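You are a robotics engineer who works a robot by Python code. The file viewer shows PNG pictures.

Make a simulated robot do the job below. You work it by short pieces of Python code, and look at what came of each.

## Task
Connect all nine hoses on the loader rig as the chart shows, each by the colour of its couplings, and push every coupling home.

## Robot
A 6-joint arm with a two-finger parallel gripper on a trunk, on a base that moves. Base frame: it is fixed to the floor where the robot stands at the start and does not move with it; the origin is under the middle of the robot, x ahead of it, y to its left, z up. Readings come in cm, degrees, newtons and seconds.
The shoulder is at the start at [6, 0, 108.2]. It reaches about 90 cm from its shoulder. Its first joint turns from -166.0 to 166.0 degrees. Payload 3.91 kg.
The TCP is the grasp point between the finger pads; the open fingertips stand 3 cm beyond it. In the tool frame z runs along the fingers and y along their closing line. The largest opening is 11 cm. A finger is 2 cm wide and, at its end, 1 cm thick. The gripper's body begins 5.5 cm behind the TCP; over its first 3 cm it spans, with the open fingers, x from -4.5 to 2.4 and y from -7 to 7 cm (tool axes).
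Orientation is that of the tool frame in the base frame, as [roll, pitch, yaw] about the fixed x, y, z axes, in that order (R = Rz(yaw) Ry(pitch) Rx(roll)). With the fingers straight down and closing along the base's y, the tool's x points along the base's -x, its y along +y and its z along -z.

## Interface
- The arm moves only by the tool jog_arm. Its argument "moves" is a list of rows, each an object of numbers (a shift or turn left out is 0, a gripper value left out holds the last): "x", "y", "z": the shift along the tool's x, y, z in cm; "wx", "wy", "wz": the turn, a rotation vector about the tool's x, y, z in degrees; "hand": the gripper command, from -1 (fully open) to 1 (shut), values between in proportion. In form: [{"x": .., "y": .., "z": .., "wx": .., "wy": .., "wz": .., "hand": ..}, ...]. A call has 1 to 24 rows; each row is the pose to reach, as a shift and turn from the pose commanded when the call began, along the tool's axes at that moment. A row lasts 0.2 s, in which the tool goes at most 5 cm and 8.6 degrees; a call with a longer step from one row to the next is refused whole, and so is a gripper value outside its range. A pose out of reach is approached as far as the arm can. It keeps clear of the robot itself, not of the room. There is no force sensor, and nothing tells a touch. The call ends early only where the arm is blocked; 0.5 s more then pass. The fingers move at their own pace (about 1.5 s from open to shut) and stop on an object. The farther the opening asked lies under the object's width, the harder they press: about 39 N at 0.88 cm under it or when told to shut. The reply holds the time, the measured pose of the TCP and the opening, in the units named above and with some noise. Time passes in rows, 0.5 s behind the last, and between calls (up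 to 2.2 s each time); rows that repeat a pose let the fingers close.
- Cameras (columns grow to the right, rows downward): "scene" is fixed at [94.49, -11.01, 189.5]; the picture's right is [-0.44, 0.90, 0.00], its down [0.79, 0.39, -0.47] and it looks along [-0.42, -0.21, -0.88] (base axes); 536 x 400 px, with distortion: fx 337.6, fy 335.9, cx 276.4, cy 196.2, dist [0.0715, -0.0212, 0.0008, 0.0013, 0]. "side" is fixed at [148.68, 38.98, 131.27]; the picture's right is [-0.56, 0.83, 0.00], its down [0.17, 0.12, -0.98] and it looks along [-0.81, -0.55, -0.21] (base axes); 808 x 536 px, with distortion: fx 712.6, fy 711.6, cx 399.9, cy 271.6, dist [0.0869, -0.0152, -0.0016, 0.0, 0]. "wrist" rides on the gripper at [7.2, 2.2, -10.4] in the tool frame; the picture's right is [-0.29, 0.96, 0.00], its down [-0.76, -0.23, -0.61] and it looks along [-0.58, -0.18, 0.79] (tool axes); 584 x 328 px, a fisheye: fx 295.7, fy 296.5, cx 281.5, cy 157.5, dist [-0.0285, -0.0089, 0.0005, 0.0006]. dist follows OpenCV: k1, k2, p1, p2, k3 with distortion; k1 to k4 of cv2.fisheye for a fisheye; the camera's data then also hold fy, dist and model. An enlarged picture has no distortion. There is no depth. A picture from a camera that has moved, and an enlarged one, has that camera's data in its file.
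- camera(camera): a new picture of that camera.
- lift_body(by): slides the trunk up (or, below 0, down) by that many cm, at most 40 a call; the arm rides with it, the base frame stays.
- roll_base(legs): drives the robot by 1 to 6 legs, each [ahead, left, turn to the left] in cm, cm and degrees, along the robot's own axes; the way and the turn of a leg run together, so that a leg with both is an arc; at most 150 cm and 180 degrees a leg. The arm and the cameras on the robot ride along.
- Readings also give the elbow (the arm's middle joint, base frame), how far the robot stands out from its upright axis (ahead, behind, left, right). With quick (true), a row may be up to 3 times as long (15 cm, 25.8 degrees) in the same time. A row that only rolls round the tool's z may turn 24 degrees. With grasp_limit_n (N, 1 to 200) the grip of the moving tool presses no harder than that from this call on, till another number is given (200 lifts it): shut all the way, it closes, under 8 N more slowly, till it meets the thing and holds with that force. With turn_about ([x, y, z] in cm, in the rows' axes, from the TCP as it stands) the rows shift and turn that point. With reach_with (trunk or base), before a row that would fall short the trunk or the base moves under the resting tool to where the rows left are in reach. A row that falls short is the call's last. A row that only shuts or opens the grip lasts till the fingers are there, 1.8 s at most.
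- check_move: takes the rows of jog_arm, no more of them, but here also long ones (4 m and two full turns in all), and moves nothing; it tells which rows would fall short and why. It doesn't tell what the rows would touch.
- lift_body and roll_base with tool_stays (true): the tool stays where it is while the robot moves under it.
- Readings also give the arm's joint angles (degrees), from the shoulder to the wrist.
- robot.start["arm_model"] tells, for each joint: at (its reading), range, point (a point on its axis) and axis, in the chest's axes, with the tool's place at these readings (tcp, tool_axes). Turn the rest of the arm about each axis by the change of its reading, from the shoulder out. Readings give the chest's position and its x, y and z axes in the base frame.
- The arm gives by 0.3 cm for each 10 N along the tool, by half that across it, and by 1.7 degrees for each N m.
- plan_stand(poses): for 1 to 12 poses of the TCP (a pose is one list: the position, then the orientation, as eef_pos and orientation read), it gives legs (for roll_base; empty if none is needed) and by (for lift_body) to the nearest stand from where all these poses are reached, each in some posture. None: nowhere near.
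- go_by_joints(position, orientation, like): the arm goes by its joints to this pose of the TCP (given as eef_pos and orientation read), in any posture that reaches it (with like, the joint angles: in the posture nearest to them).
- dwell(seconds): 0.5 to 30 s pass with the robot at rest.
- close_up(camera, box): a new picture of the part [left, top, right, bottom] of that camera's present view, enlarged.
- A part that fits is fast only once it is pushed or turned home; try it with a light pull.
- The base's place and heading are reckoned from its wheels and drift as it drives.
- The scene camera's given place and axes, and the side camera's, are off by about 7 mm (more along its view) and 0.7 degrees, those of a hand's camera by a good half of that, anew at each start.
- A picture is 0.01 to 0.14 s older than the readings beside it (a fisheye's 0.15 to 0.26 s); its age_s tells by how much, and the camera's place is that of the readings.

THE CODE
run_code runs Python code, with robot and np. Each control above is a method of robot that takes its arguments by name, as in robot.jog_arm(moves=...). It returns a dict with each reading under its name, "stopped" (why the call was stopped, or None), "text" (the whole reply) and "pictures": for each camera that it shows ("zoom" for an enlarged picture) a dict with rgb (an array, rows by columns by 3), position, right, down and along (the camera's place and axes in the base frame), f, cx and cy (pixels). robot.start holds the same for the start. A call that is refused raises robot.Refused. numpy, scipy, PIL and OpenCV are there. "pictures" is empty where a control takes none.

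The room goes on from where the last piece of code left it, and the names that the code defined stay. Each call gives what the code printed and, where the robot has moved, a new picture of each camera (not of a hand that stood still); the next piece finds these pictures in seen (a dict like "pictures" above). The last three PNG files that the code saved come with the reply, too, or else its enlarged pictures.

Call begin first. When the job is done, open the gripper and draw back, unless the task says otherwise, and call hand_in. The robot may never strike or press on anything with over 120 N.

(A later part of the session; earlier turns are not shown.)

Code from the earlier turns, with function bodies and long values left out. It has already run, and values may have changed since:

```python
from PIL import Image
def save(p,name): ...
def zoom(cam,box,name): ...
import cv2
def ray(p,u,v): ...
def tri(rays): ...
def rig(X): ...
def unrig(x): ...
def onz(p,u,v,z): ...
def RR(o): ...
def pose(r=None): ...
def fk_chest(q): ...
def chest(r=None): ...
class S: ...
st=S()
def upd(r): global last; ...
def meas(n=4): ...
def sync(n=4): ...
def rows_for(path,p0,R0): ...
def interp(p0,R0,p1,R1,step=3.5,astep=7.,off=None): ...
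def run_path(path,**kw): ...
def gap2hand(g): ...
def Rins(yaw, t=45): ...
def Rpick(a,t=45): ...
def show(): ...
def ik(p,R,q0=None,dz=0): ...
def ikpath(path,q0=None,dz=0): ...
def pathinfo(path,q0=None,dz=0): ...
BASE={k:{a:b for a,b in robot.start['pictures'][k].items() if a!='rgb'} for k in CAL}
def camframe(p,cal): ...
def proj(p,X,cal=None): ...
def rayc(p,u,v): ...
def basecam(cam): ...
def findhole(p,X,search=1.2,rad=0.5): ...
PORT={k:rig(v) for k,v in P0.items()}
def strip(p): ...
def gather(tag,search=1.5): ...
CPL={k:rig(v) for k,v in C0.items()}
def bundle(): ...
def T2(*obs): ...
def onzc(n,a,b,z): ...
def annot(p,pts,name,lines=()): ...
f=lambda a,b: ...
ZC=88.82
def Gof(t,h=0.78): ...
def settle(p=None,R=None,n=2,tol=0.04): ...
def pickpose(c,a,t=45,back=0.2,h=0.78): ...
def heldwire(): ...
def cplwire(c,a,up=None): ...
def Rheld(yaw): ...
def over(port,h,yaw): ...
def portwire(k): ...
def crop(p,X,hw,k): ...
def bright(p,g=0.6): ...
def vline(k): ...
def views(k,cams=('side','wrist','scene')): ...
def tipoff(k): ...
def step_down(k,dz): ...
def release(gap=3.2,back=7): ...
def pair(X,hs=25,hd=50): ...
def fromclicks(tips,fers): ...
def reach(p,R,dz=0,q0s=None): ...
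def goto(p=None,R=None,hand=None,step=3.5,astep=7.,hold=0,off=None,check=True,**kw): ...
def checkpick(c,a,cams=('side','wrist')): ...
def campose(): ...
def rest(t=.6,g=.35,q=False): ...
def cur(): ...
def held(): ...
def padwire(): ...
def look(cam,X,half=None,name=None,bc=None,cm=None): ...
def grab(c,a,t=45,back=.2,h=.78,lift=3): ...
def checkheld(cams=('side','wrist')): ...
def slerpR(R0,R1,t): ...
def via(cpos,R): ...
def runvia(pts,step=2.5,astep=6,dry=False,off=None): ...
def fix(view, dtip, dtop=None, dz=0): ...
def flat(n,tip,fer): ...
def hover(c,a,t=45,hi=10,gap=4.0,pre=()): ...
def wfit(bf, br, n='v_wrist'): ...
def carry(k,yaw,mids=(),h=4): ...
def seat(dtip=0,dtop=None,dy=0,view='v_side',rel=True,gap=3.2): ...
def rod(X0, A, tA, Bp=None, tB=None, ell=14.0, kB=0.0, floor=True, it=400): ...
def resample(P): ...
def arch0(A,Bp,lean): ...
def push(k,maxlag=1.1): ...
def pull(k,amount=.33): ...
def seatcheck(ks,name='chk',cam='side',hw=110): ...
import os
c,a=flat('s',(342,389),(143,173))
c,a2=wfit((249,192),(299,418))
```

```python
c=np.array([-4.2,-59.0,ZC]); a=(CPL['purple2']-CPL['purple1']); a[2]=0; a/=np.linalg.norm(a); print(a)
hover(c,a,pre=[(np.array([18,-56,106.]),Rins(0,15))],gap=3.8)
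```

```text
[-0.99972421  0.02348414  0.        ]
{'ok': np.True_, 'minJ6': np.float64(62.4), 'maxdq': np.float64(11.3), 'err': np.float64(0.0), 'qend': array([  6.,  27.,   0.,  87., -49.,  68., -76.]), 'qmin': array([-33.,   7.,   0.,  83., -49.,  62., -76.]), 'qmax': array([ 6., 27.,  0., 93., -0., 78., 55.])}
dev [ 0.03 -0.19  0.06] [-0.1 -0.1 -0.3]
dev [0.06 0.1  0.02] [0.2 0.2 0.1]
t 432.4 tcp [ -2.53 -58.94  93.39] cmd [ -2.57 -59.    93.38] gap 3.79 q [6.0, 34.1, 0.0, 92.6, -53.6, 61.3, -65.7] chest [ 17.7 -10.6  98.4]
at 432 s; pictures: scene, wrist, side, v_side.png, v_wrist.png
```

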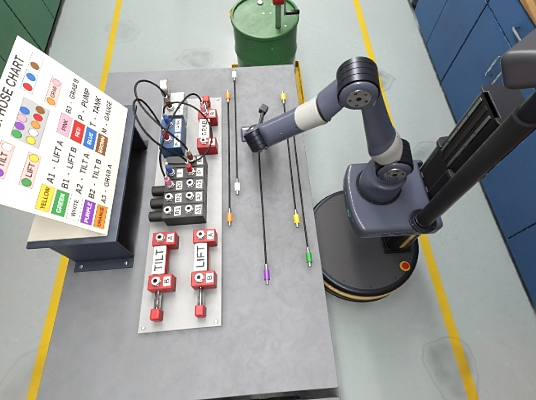

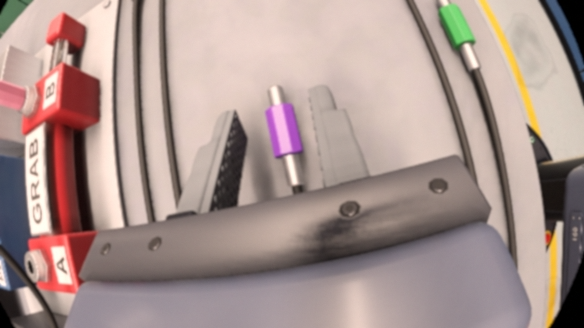

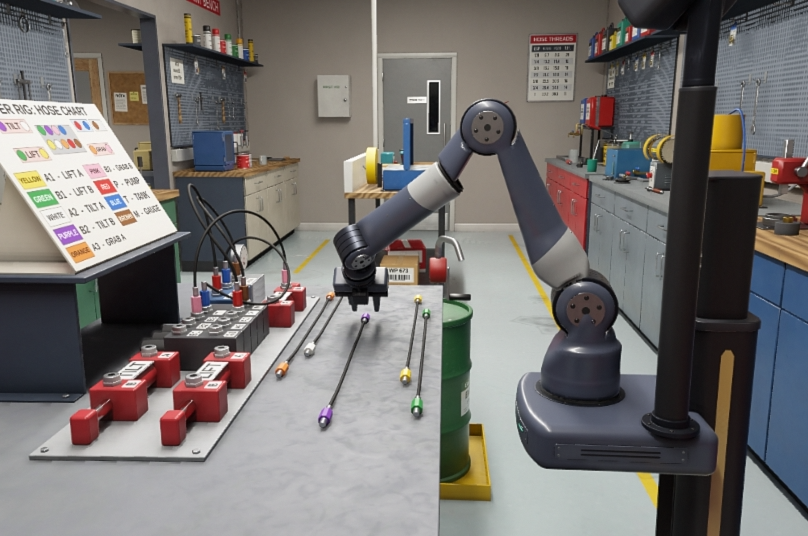

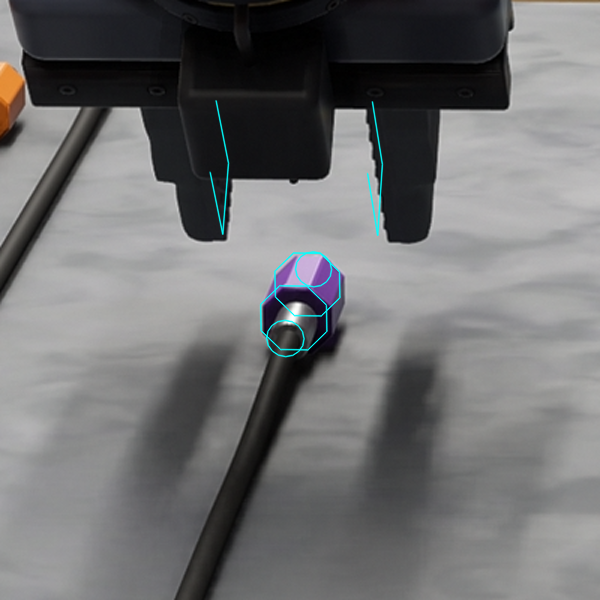

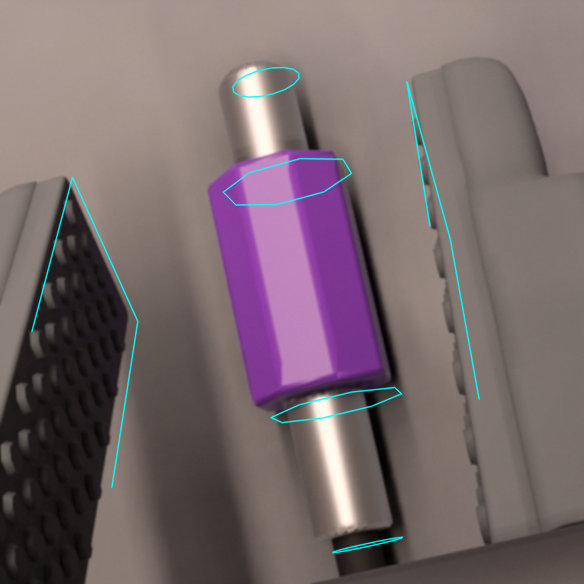

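```python
c,a2=wfit((273,172),(320,390))
grab(c,a,back=.35)
carry('B2',3,[([3,-59.5,97],.3),([13,-65,103],.8),([22,-75,104.5],1)]); views('B2')
```

```text
c [ -4.42 -59.16  88.82] a [-1.     0.026  0.   ] L 2.95
dev [-0.05  0.02  0.03] [-0.3 -0.3  0.1]
dev [-0.    0.04  0.07] [-0.1  0.   0.1]
dev [0.01 0.02 0.22] [-0.   0.   0.1]
t 438.8 tcp [ -2.66 -59.17  94.1 ] cmd [ -2.67 -59.18  93.96] gap 1.56 q [6.3, 33.3, 0.0, 92.0, -52.8, 61.4, -66.9] chest [ 17.7 -10.6  98.4]
in hand [-0.21  0.    2.69] [0.71  0.    0.705]
{'ok': np.True_, 'minJ6': np.float64(27.9), 'maxdq': np.float64(6.9), 'err': np.float64(0.0), 'qend': array([-6., 43.,  0., 54., -2., 37.,  3.]), 'qmin': array([ -6.,  12.,   0.,  54., -48.,  28., -66.]), 'qmax': array([ 7., 43.,  0., 93.,  4., 63.,  4.])}
dev [-0.12 -0.07 -0.06] [ 0.   0.1 -0.3]
dev [-0.03 -0.1  -0.01] [ 0.   0.1 -0.3]
dev [ 0.04 -0.15  0.15] [0.1 0.1 0.3]
t 449.6 tcp [ 23.11 -86.74 101.77] cmd [ 23.09 -86.64 101.67] gap 1.56 q [-6.2, 44.8, 0.0, 57.7, -2.1, 32.4, 2.6] chest [ 17.8 -10.7  98.4]
[ 0.01 -0.05  0.65]
at 450 s; pictures: scene, wrist, side, v_side.png, v_wrist.png, v_scene.png
```

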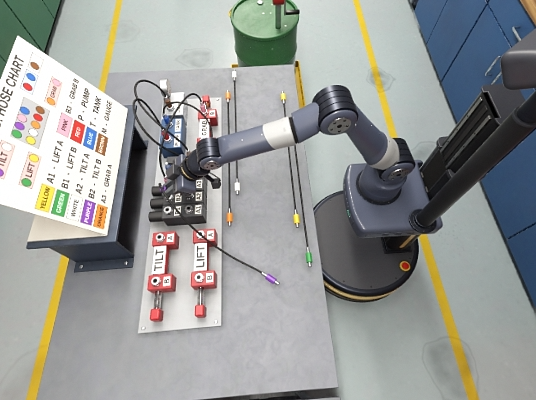

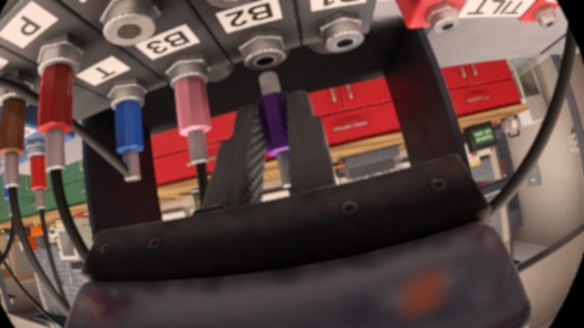

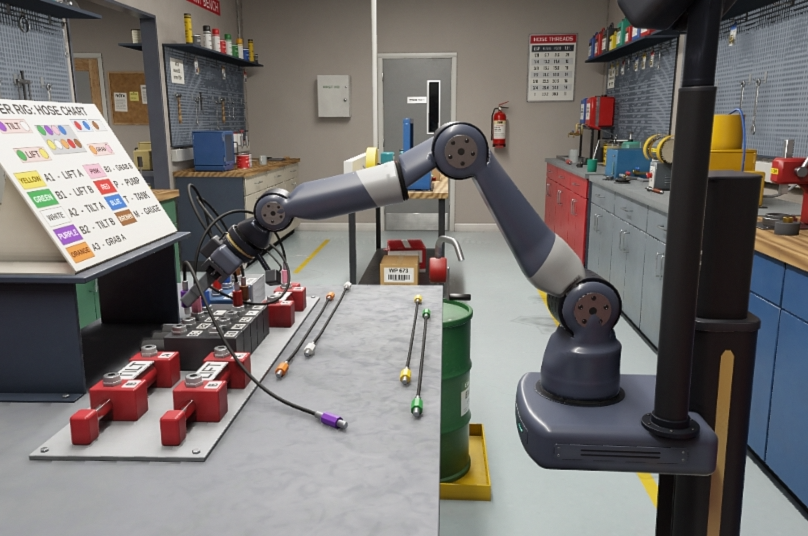

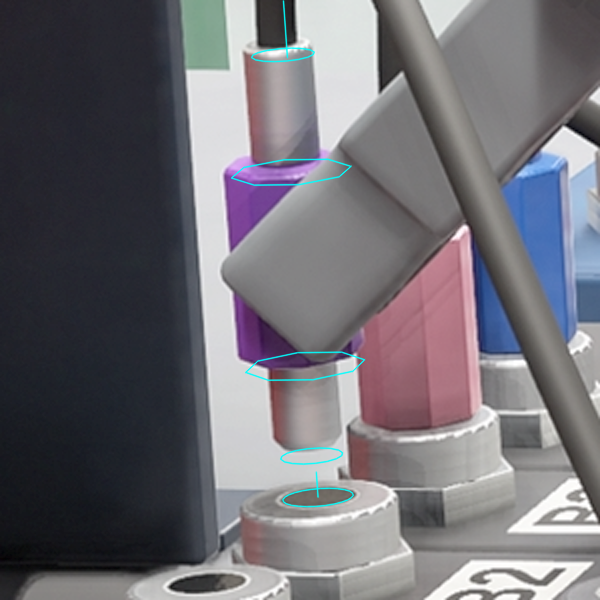

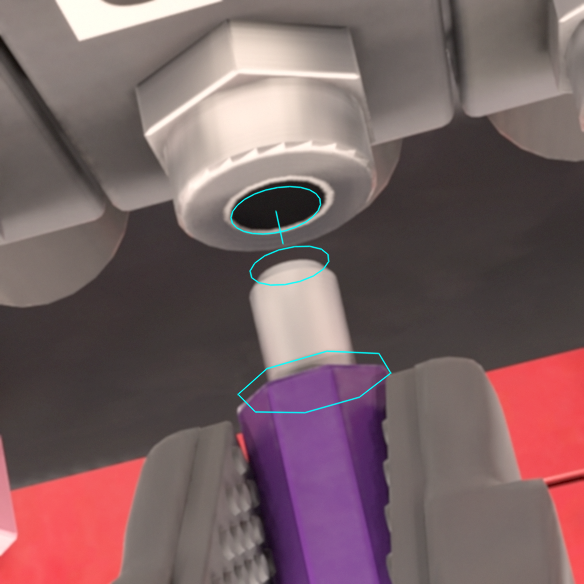

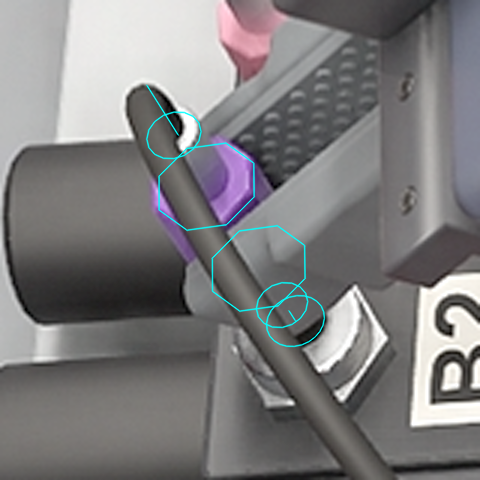

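```python
fix('v_side',-5,-4,dz=-9)
if seat(dy=-.02,gap=2.8):
    goto(st.p+[-1,8,4]); goto([15,-58,112],Rins(-10,30)); rest(); show()
    X=onzc({**BASE['scene'],'cam':'scene'},270,279,ZC); print(X); pair(X)
```

```text
in hand [-0.36 -0.    2.64] [ 0.708 -0.     0.706] px/cm 66.7
dev [ 0.02  0.05 -0.  ] [-0.1 -0.3 -0. ]
  tip [ 0.07  0.11 -0.21] lag [0.06 0.13 0.08] gap 1.56
  tip [ 0.08  0.03 -0.36] lag [0.06 0.07 0.32] gap 1.56
  tip [ 0.01  0.06 -0.8 ] lag [-0.01  0.11  0.27] gap 1.56
  tip [ 0.07 -0.01 -0.96] lag [0.05 0.06 0.5 ] gap 1.56
  tip [ 0.01 -0.04 -1.08] lag [-0.03  0.04  0.63] gap 1.56
  tip [ 0.04  0.03 -1.41] lag [0.03 0.11 0.55] gap 1.56
  tip [ 0.05  0.04 -1.41] lag [0.03 0.12 0.8 ] gap 1.56
seated
pull: tip -1.41 -> -1.47 lag [-0.05 -0.01 -0.34]
holds True
dev [-0.    0.16  0.16] [-0.1 -0.3 -0.1]
dev [-0.15  0.08 -0.2 ] [-0.1  0.2  0.1]
t 467.1 tcp [ 14.85 -57.92 111.8 ] cmd [ 14.95 -57.97 111.93] gap 2.8 q [0.2, 1.4, 0.0, 92.6, -5.1, 56.3, 9.9] chest [ 17.8 -10.5  98.5]
[ 50.42904955 -59.31532497  88.82      ]
at 467 s; pictures: scene, wrist, side, v_wrist.png, s.png, d.png
```

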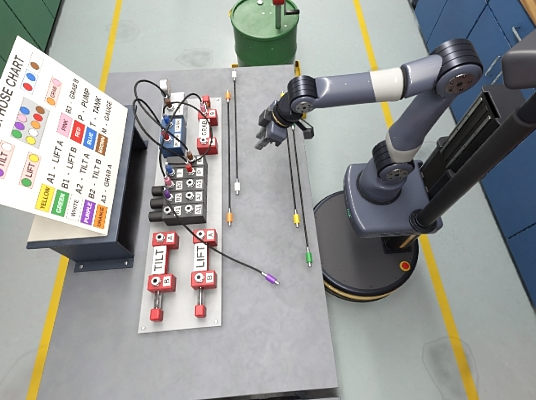

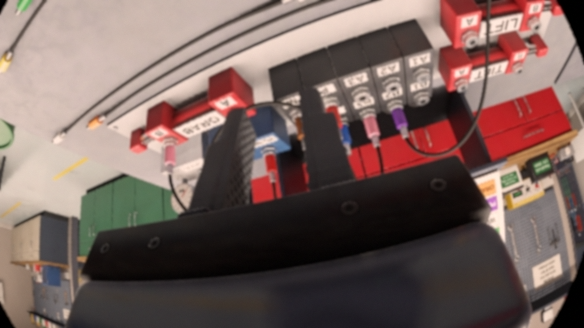

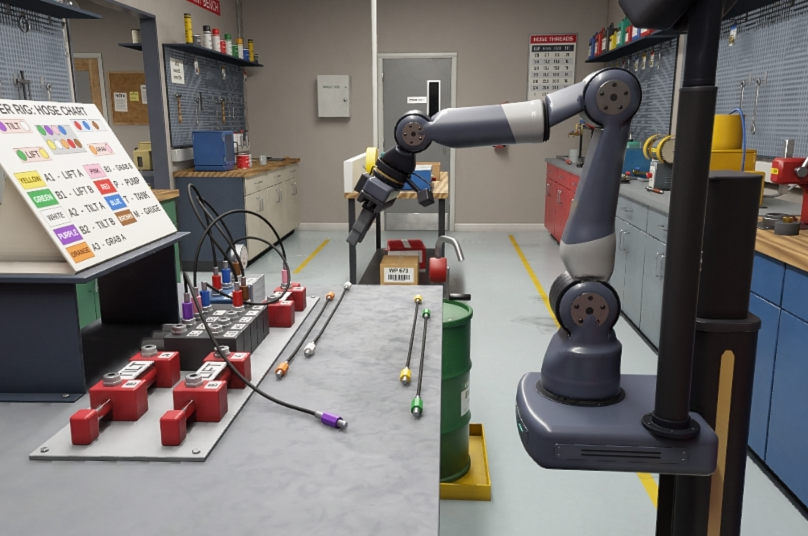

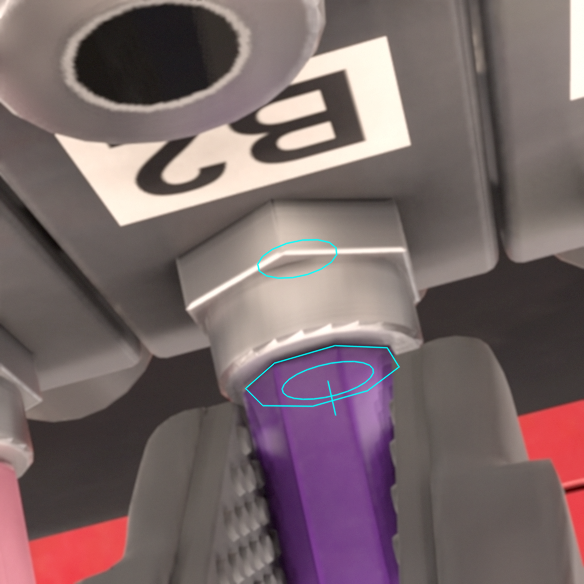

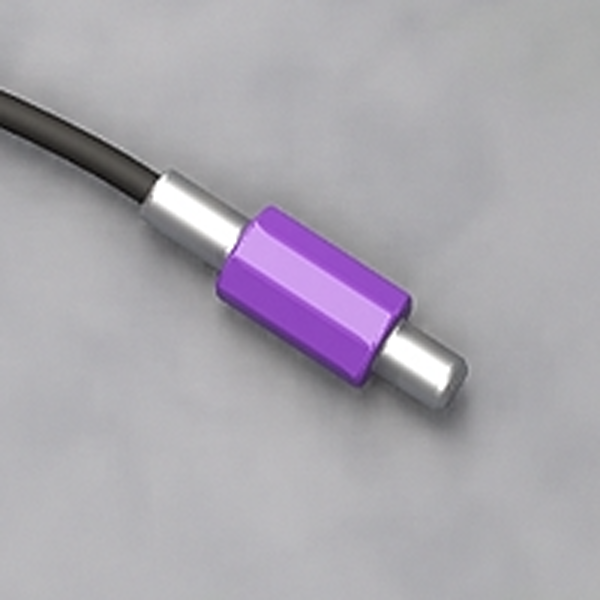

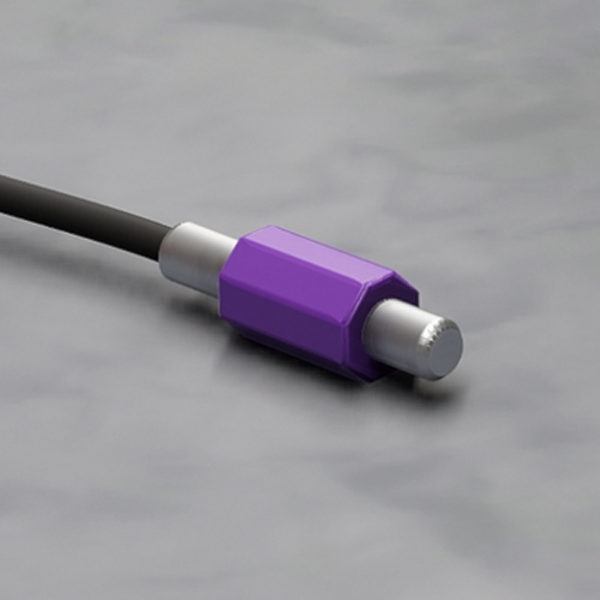

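```python
c,a=fromclicks([('s',455,386),('d',444,351)],[('s',156,195),('d',176,251)])
c,a=flat('s',(455,386),(156,195))
pp,Rp=pickpose(c,a)
for h in (0,5,8,10): print(h,reach(pp+[0,0,h],Rp))
```

```text
c [ 50.37 -59.05  88.75] a [ 0.614  0.789 -0.003] L 6.12 err 0.02 0.01 az 52.1
c [ 50.39 -59.06  88.82] a [0.617 0.787 0.   ] L 6.1
0 [([-24.0, 59.0, 0.0, 52.0, 38.0, 94.0, 55.0], True)]
5 [([-24.0, 55.0, 0.0, 50.0, 39.0, 99.0, 59.0], True)]
8 [([-24.0, 53.0, 0.0, 48.0, 39.0, 102.0, 61.0], True)]
10 [([-24.0, 52.0, 0.0, 46.0, 39.0, 104.0, 63.0], True)]
at 467 s; pictures: none, as the robot has not moved
```

```python
hover(c,a,hi=12,gap=4.0)
```

```text
{'ok': np.True_, 'minJ6': np.float64(63.0), 'maxdq': np.float64(6.1), 'err': np.float64(0.0), 'qend': array([-24.,  52.,   0.,  44.,  40., 106.,  65.]), 'qmin': array([-24.,   5.,   0.,  44.,  -5.,  63.,  16.]), 'qmax': array([ -4.,  52.,   0.,  89.,  40., 106.,  65.])}
dev [0.14 0.01 0.09] [ 0.1 -0.1 -0.2]
dev [ 0.01 -0.08 -0.1 ] [ 0.1 -0.   0.3]
t 474.1 tcp [ 49.4  -60.41  93.27] cmd [ 49.4  -60.36  93.33] gap 3.98 q [-23.9, 56.4, 0.0, 51.5, 38.2, 96.7, 56.3] chest [ 17.8 -10.7  98.5]
at 474 s; pictures: scene, wrist, side, v_side.png, v_wrist.png
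```

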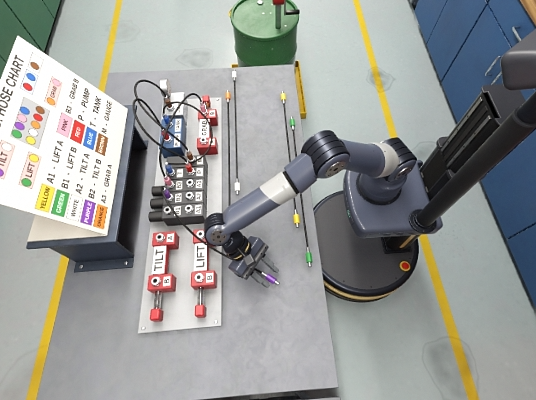

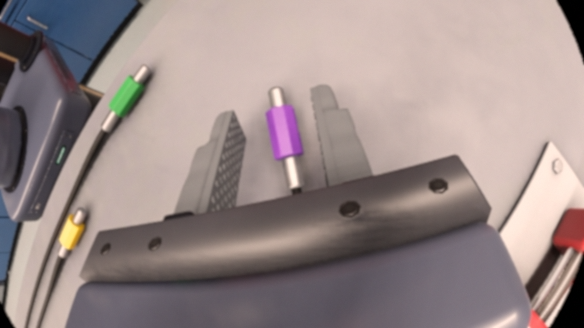

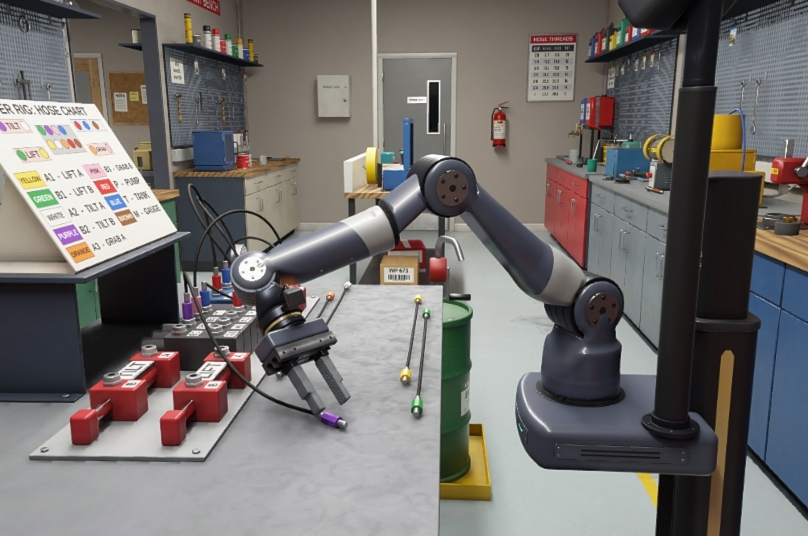

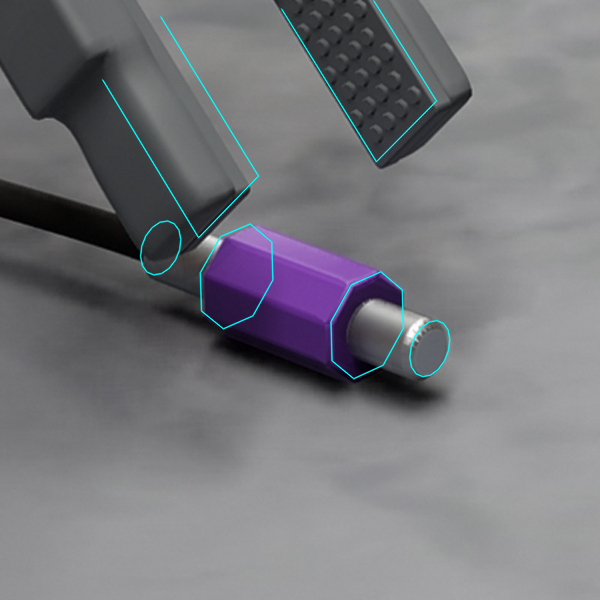

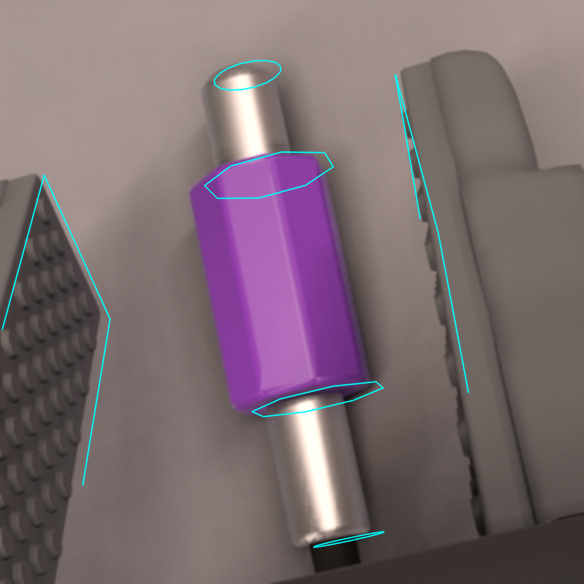

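```python
c,a2=wfit((255,175),(301,396))
grab(c,a,back=.35)
carry('TILTB',10,[([50,-60.5,96],.3),([49.5,-67,102],.8),([49,-78,104],1)]); views('TILTB')
```

```text
c [ 50.29 -58.88  88.82] a [0.623 0.782 0.   ] L 2.97
dev [ 0.02  0.05 -0.05] [-0.2  0.2 -0.1]
dev [ 0.01  0.05 -0.04] [-0.1  0.1 -0.1]
dev [-0.01 -0.11 -0.05] [-0.1 -0.  -0.2]
t 480.6 tcp [ 49.2  -60.36  93.8 ] cmd [ 49.21 -60.29  93.83] gap 1.61 q [-23.9, 55.4, 0.0, 52.3, 38.1, 96.3, 56.7] chest [ 17.8 -10.7  98.5]
in hand [-0.19  0.    2.67] [0.71  0.    0.705]
{'ok': np.True_, 'minJ6': np.float64(40.3), 'maxdq': np.float64(9.8), 'err': np.float64(0.0), 'qend': array([-28.,  63.,   0.,  20., -14.,  53.,  20.]), 'qmin': array([-38.,  32.,   0.,  20., -25.,  40.,  20.]), 'qmax': array([-25.,  63.,   0.,  68.,  34.,  94.,  55.])}
dev [0.09 0.05 0.  ] [ 0.  -0.1  0.2]
dev [ 0.23  0.09 -0.08] [ 0.  -0.1  0.1]
dev [ 0.   -0.01  0.11] [ 0.  -0.1  0.1]
t 490.3 tcp [ 48.69 -89.3  100.53] cmd [ 48.68 -89.3  100.46] gap 1.56 q [-27.4, 63.4, 0.0, 25.6, -15.1, 47.8, 21.7] chest [ 17.8 -10.7  98.5]
[ 0.01 -0.    0.64]
at 490 s; pictures: scene, wrist, side, v_side.png, v_wrist.png, v_scene.png
```

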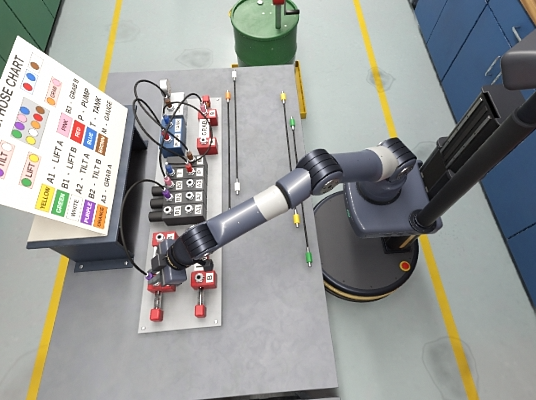

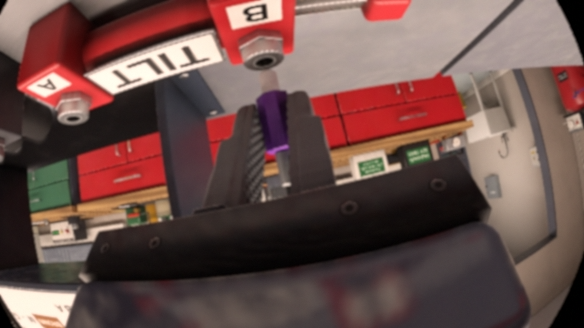

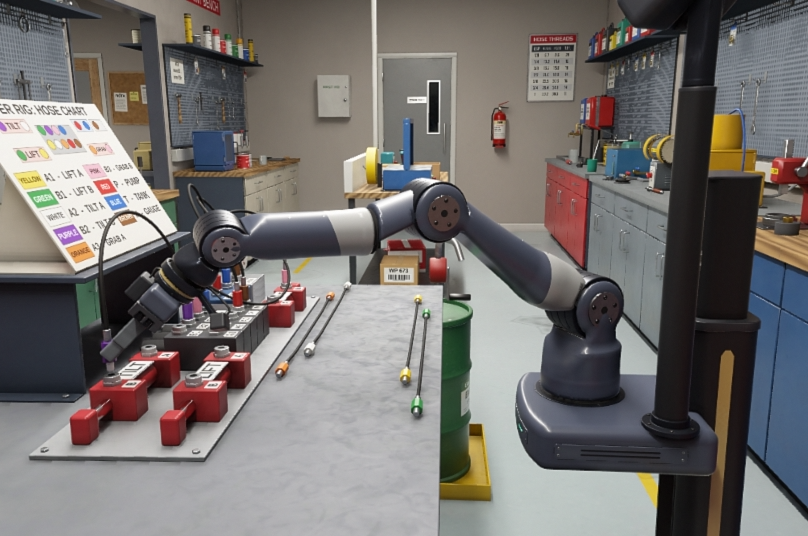

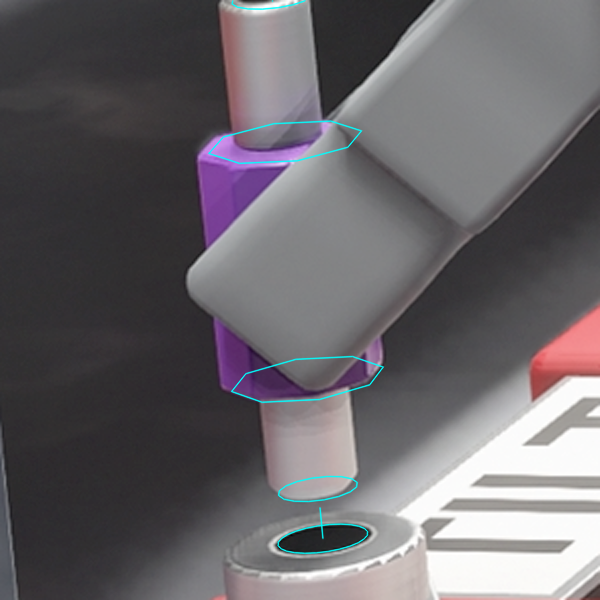

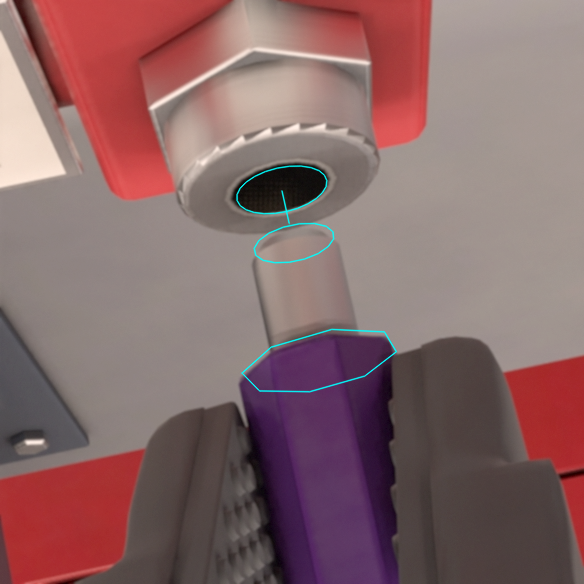

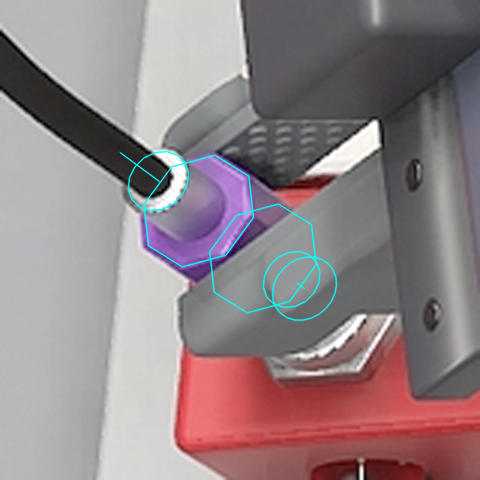

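```python
fix('v_side',-5,-5,dz=-3)
if seat(dy=0):
    goto(st.p+[-2,10,4]); goto([30,-58,108],Rins(0,25)); rest()
    seatcheck(['TILTB','B2','B3']); os.remove('tmp.png')
    c=np.array([-8.3,-45.55,ZC]); a=(CPL['green2']-CPL['green1']); a[2]=0; a/=np.linalg.norm(a); print(a)
    hover(c,a,pre=[(np.array([10,-52,104.]),Rins(-20,10))],gap=2.7)
```

```text
in hand [-0.26 -0.    2.69] [0.71  0.    0.705] px/cm 85.7
dev [ 0.04  0.07 -0.14] [ 0.  -0.1  0.1]
  tip [-0.01 -0.03 -0.2 ] lag [-0.03 -0.04  0.1 ] gap 1.56
  tip [-0.09  0.08 -0.59] lag [-0.11  0.08  0.11] gap 1.56
  tip [-0.04  0.   -0.82] lag [-0.05 -0.    0.28] gap 1.56
  tip [ 0.06  0.08 -0.86] lag [0.06 0.11 0.63] gap 1.56
  tip [ 0.1  -0.   -0.84] lag [0.07 0.04 0.89] gap 1.56
  tip [ 0.03  0.01 -1.36] lag [-0.    0.05  0.77] gap 1.56
  tip [ 0.06 -0.03 -1.4 ] lag [0.04 0.02 0.97] gap 1.56
seated
pull: tip -1.4 -> -1.27 lag [ 0.09 -0.03 -0.15]
holds True
dev [0.19 0.02 0.03] [0.2 0.1 0. ]
dev [-0.09 -0.01  0.01] [-0.1  0.1  0. ]
[-0.99971682  0.02379652  0.        ]
{'ok': np.True_, 'minJ6': np.float64(58.0), 'maxdq': np.float64(6.3), 'err': np.float64(0.0), 'qend': array([ 17.,  10.,   0., 110., -53.,  58., -78.]), 'qmin': array([-18.,   5.,   0.,  93., -53.,  58., -78.]), 'qmax': array([ 17.,  12.,   0., 110.,  -2.,  75.,  23.])}
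dev [-0.06  0.09 -0.26] [ 0.1 -0.2 -0.1]
dev [0.03 0.05 0.05] [-0.2  0.3 -0. ]
t 517.1 tcp [ -6.65 -45.54  93.42] cmd [ -6.67 -45.57  93.39] gap 2.68 q [16.9, 19.6, 0.0, 115.5, -62.8, 49.7, -61.8] chest [ 17.7 -10.6  98.4]
at 517 s; pictures: scene, wrist, side, chk.png, v_side.png, v_wrist.png
```

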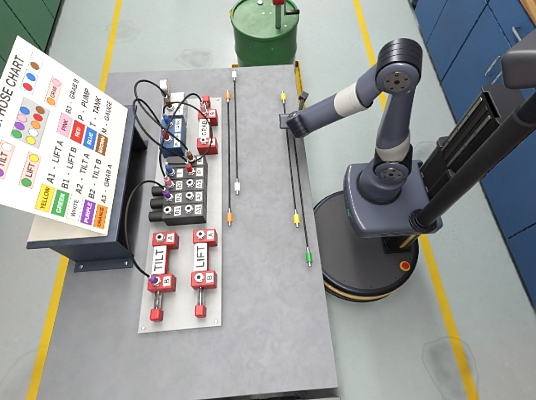

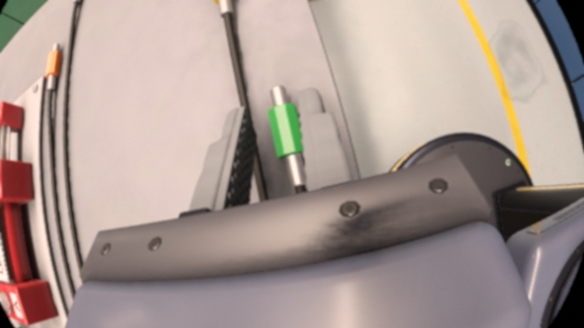

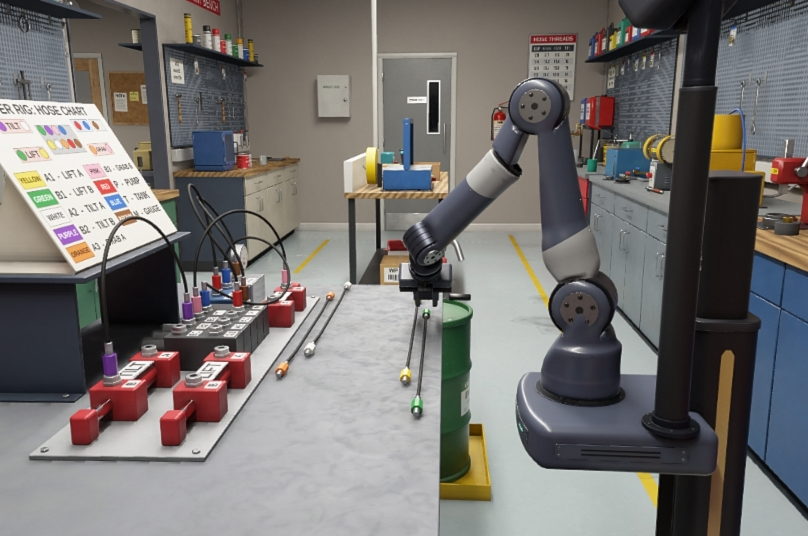

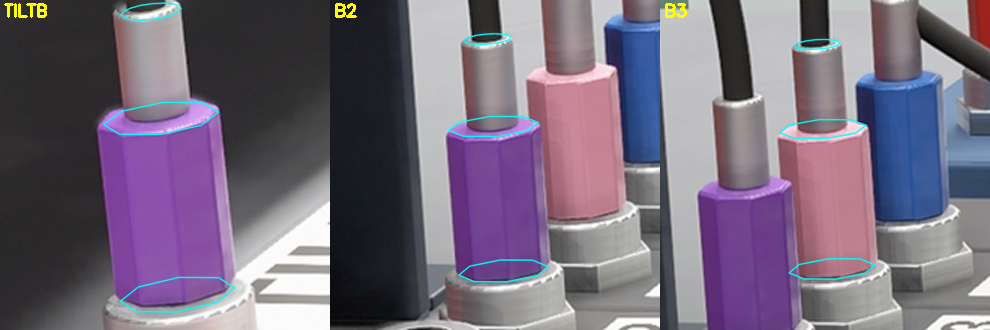

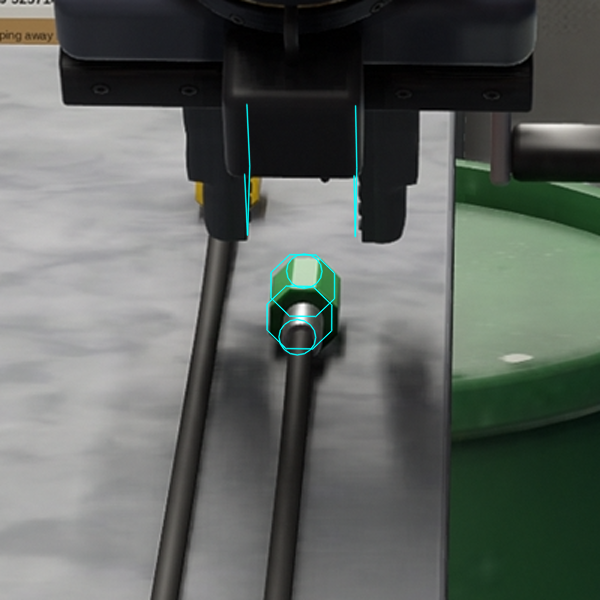

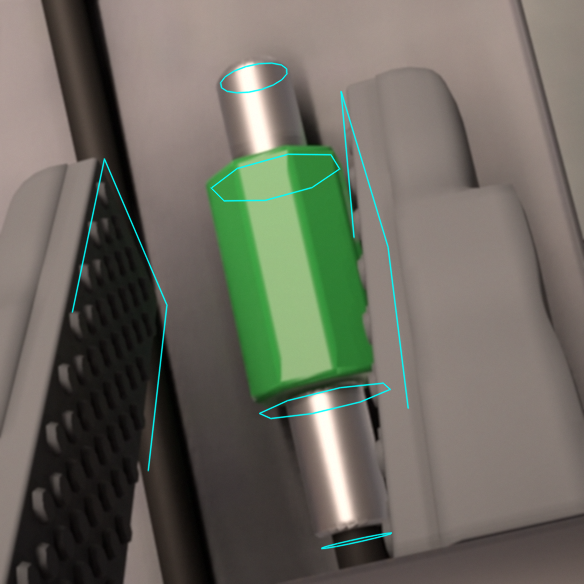

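```python
grab(c+.13*a+np.array([0,.25,0]),a,back=.35)
carry('B1',18,[([-1,-47,97],.3),([10,-58,103],.75),([24,-74,104.5],1)]); views('B1')
```

```text
dev [0.04 0.   0.  ] [ 0.2 -0.3 -0.2]
dev [0.06 0.02 0.01] [ 0.1 -0.1 -0. ]
dev [-0.09  0.07  0.  ] [0.1 0.  0.2]
t 523.2 tcp [ -6.74 -45.27  93.87] cmd [ -6.68 -45.31  93.87] gap 1.6 q [17.3, 18.4, 0.0, 115.6, -61.3, 50.0, -64.1] chest [ 17.7 -10.6  98.4]
in hand [-0.18  0.    2.71] [0.71  0.    0.705]
{'ok': np.True_, 'minJ6': np.float64(30.9), 'maxdq': np.float64(6.9), 'err': np.float64(0.0), 'qend': array([ -7.,  45.,   0.,  51.,  14.,  40., -20.]), 'qmin': array([ -7.,   6.,   0.,  51., -54.,  31., -74.]), 'qmax': array([ 17.,  45.,   0., 114.,  22.,  59., -20.])}
dev [ 0.12  0.   -0.09] [ 0.1 -0.1  0.3]
dev [0.16 0.01 0.08] [ 0.  -0.1 -0.3]
dev [0.12 0.15 0.04] [-0.2  0.1 -0.1]
t 534.4 tcp [ 27.26 -86.66 101.68] cmd [ 27.19 -86.76 101.65] gap 1.6 q [-6.6, 46.0, 0.0, 55.7, 16.2, 34.8, -22.6] chest [ 17.8 -10.7  98.4]
[0.04 0.04 0.62]
at 534 s; pictures: scene, wrist, side, v_side.png, v_wrist.png, v_scene.png
```

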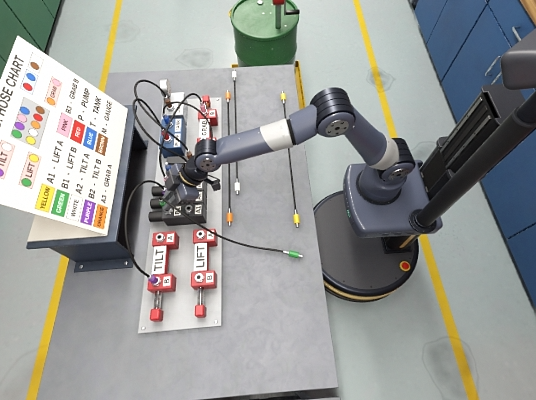

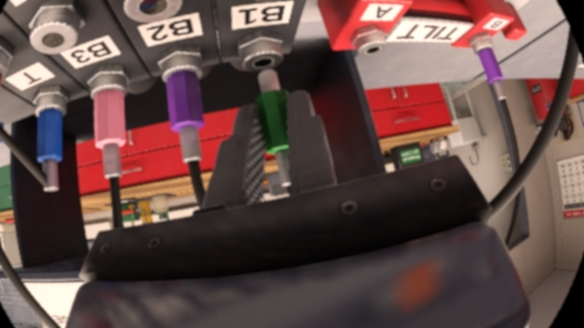

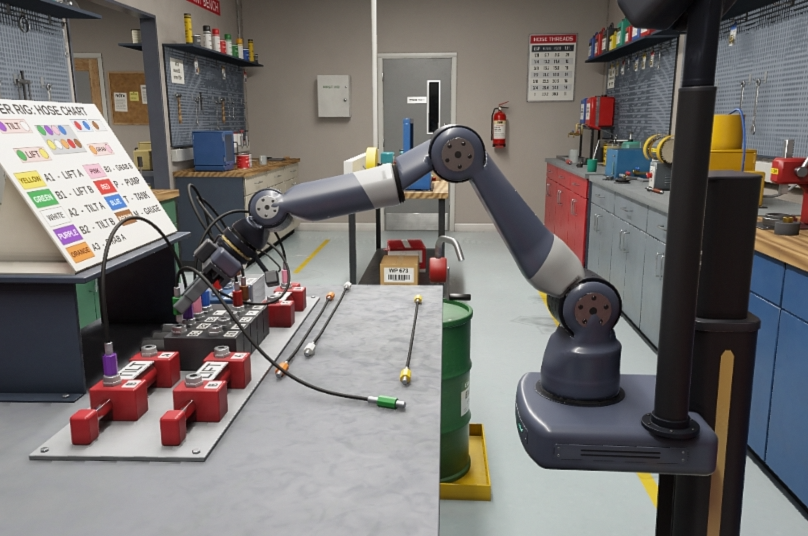

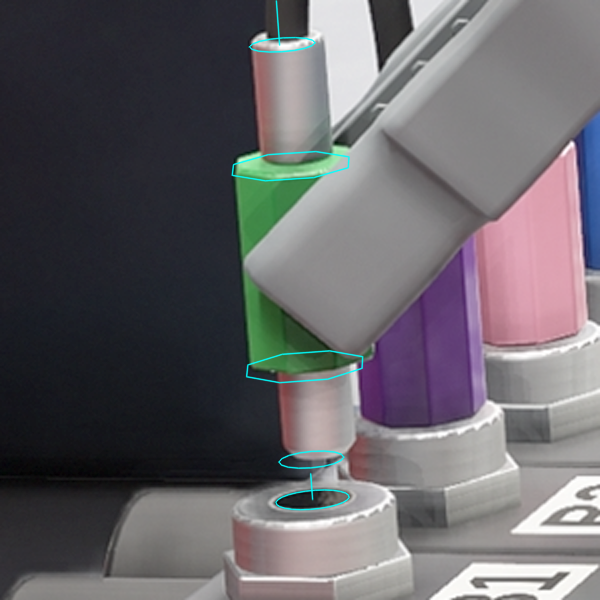

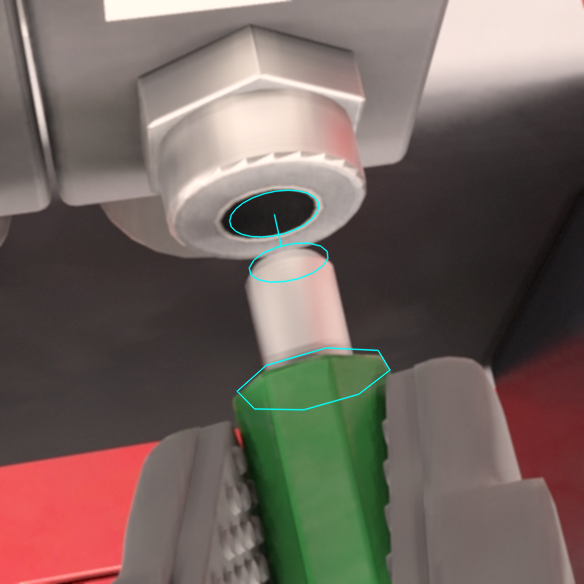

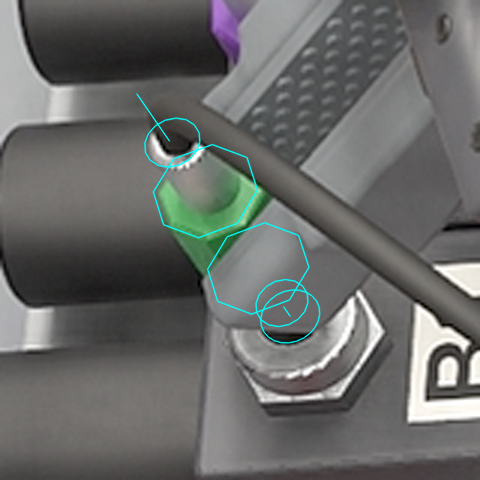

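```python
fix('v_side',6.5,7,dz=-7)
if seat(dy=.02,gap=2.8):
    goto(st.p+[-3,8,4]); goto([12,-58,112],Rins(-5,30)); rest(); show()
    X=onzc({**BASE['scene'],'cam':'scene'},293,255,ZC); print(X); pair(X)
```

```text
in hand [-0.19  0.    2.57] [ 0.709 -0.     0.705] px/cm 71.6
dev [ 0.06  0.15 -0.02] [-0.2  0.1 -0.1]
  tip [ 0.04  0.06 -0.2 ] lag [0.05 0.08 0.09] gap 1.6
  tip [ 0.06  0.1  -0.38] lag [0.04 0.1  0.31] gap 1.6
  tip [-0.04  0.05 -0.72] lag [-0.05  0.06  0.37] gap 1.6
  tip [ 0.05  0.11 -0.78] lag [0.02 0.14 0.7 ] gap 1.6
  tip [ 0.03  0.09 -1.06] lag [0.01 0.17 0.8 ] gap 1.6
  tip [ 0.13  0.07 -1.4 ] lag [0.1  0.13 0.72] gap 1.6
  tip [ 0.08  0.12 -1.37] lag [0.06 0.18 1.  ] gap 1.6
seated
pull: tip -1.37 -> -1.3 lag [ 0.   -0.04 -0.22]
holds True
dev [-0.06 -0.01  0.08] [0.  0.1 0.2]
dev [-0.03 -0.08  0.17] [0.1 0.3 0.1]
t 552.4 tcp [ 11.97 -58.08 112.17] cmd [ 11.99 -58.03 112.06] gap 2.78 q [6.9, 2.0, 0.0, 91.4, 1.8, 56.7, -4.2] chest [ 17.9 -10.6  98.4]
[ 43.75327712 -51.55591393  88.82      ]
at 552 s; pictures: scene, wrist, side, v_wrist.png, s.png, d.png
```

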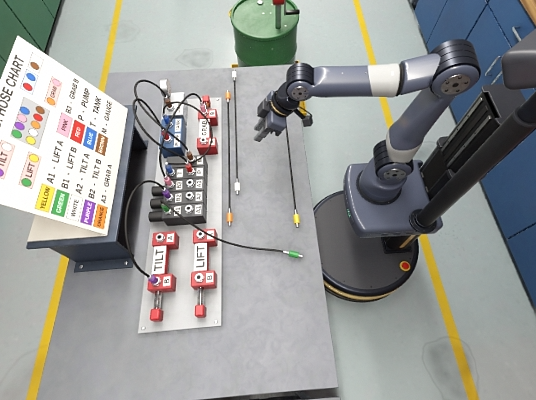

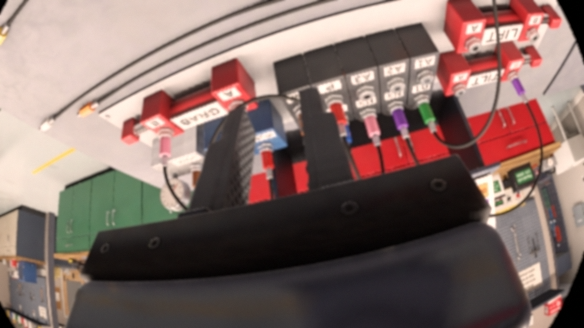

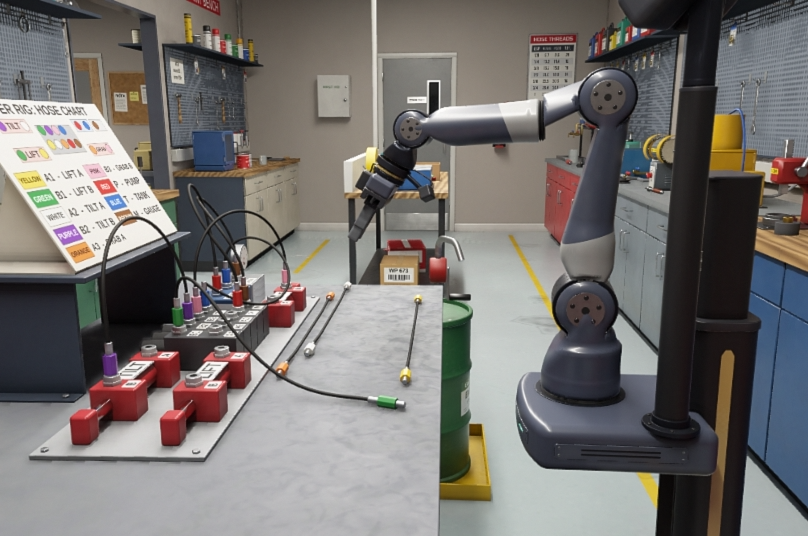

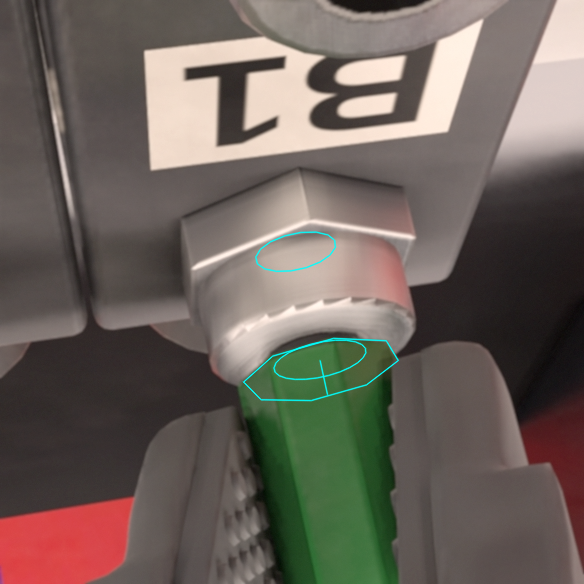

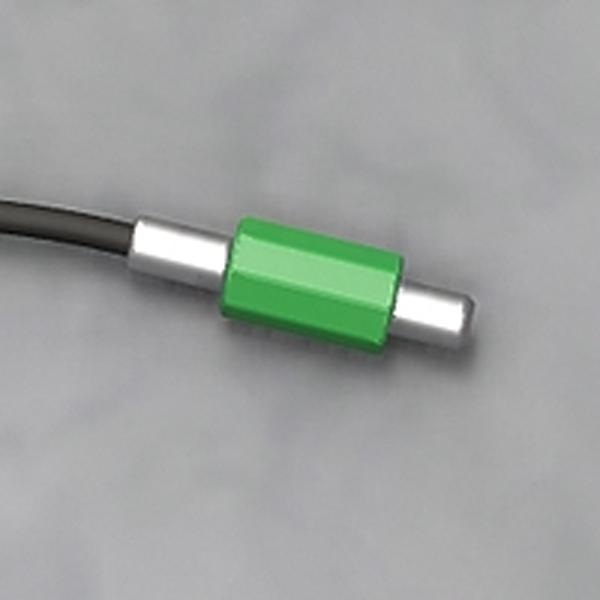

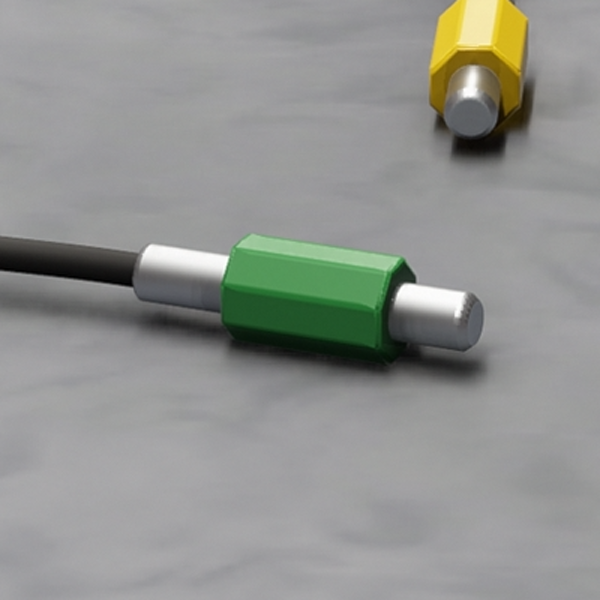

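```python
X=PORT['B1']+[0,0,2.2]; p=crop(look('side',X,half=67),X,130,2.3); p=bright(p,.8)
annot(p,[],'chk',[w for i,w in enumerate(cplwire(PORT['B1']+[0,0,1.5],[0,0,-1.],[1.,0,0])) if i!=2]); save(p,'chk2.png')
```

```text
at 552 s; pictures: chk.png, chk2.png
```

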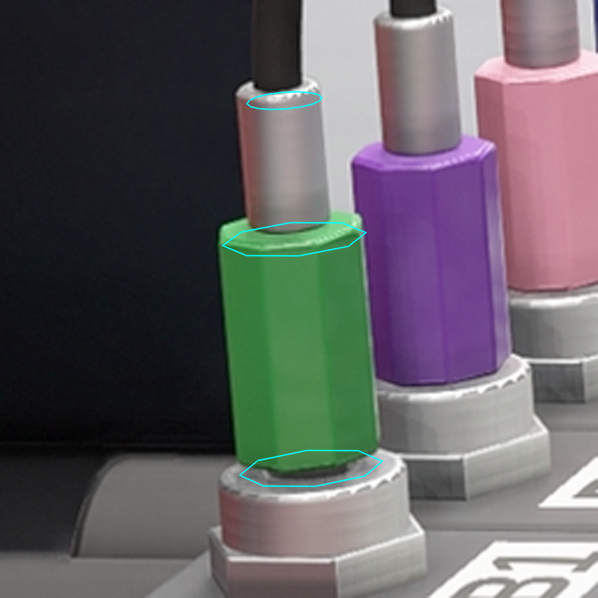

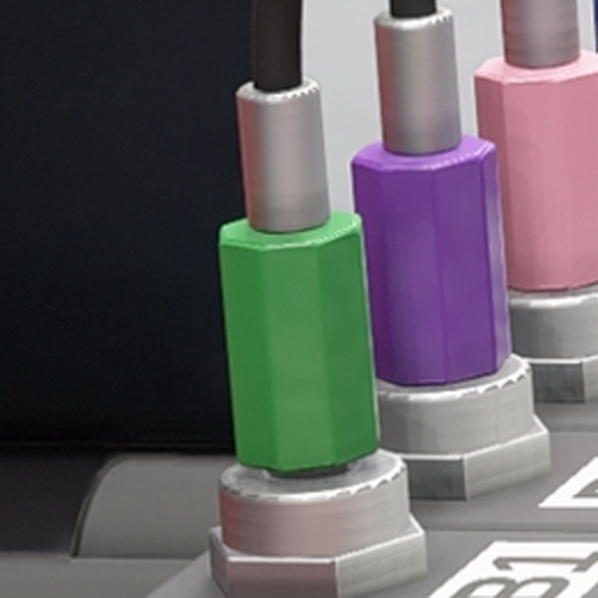

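```python
c,a=fromclicks([('s',470,321),('d',471,321)],[('s',133,243),('d',143,272)])
c,a=flat('s',(470,321),(133,243))
pp,Rp=pickpose(c,a)
for h in (0,5,8,10): print(h,reach(pp+[0,0,h],Rp))
```

```text
c [ 43.48 -51.29  88.75] a [0.332 0.943 0.001] L 6.13 err 0.0 0.02 az 70.6
c [ 43.5  -51.31  88.82] a [0.33  0.944 0.   ] L 6.14
0 [([-24.0, 50.0, 0.0, 69.0, 28.0, 97.0, 36.0], True)]
5 [([-24.0, 46.0, 0.0, 66.0, 29.0, 103.0, 39.0], True)]
8 [([-24.0, 44.0, 0.0, 64.0, 29.0, 106.0, 41.0], True)]
10 [([-24.0, 43.0, 0.0, 63.0, 30.0, 109.0, 43.0], True)]
at 552 s; pictures: none, as the robot has not moved
```

```python
hover(c,a,hi=10,gap=4.0)
```

```text
{'ok': np.True_, 'minJ6': np.float64(63.3), 'maxdq': np.float64(6.5), 'err': np.float64(0.0), 'qend': array([-24.,  43.,   0.,  63.,  30., 109.,  43.]), 'qmin': array([-24.,   4.,   0.,  63.,  -1.,  63.,   3.]), 'qmax': array([  2.,  43.,   0.,  89.,  30., 109.,  43.])}
dev [-0.24 -0.03  0.26] [-0.2 -0.2 -0.3]
dev [ 0.18 -0.12  0.04] [ 0.1 -0.  -0.1]
t 559.2 tcp [ 43.15 -52.95  93.41] cmd [ 43.03 -52.88  93.38] gap 3.97 q [-23.9, 47.9, 0.0, 67.6, 28.7, 99.8, 37.6] chest [ 17.9 -10.6  98.4]
at 559 s; pictures: scene, wrist, side, v_side.png, v_wrist.png
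```

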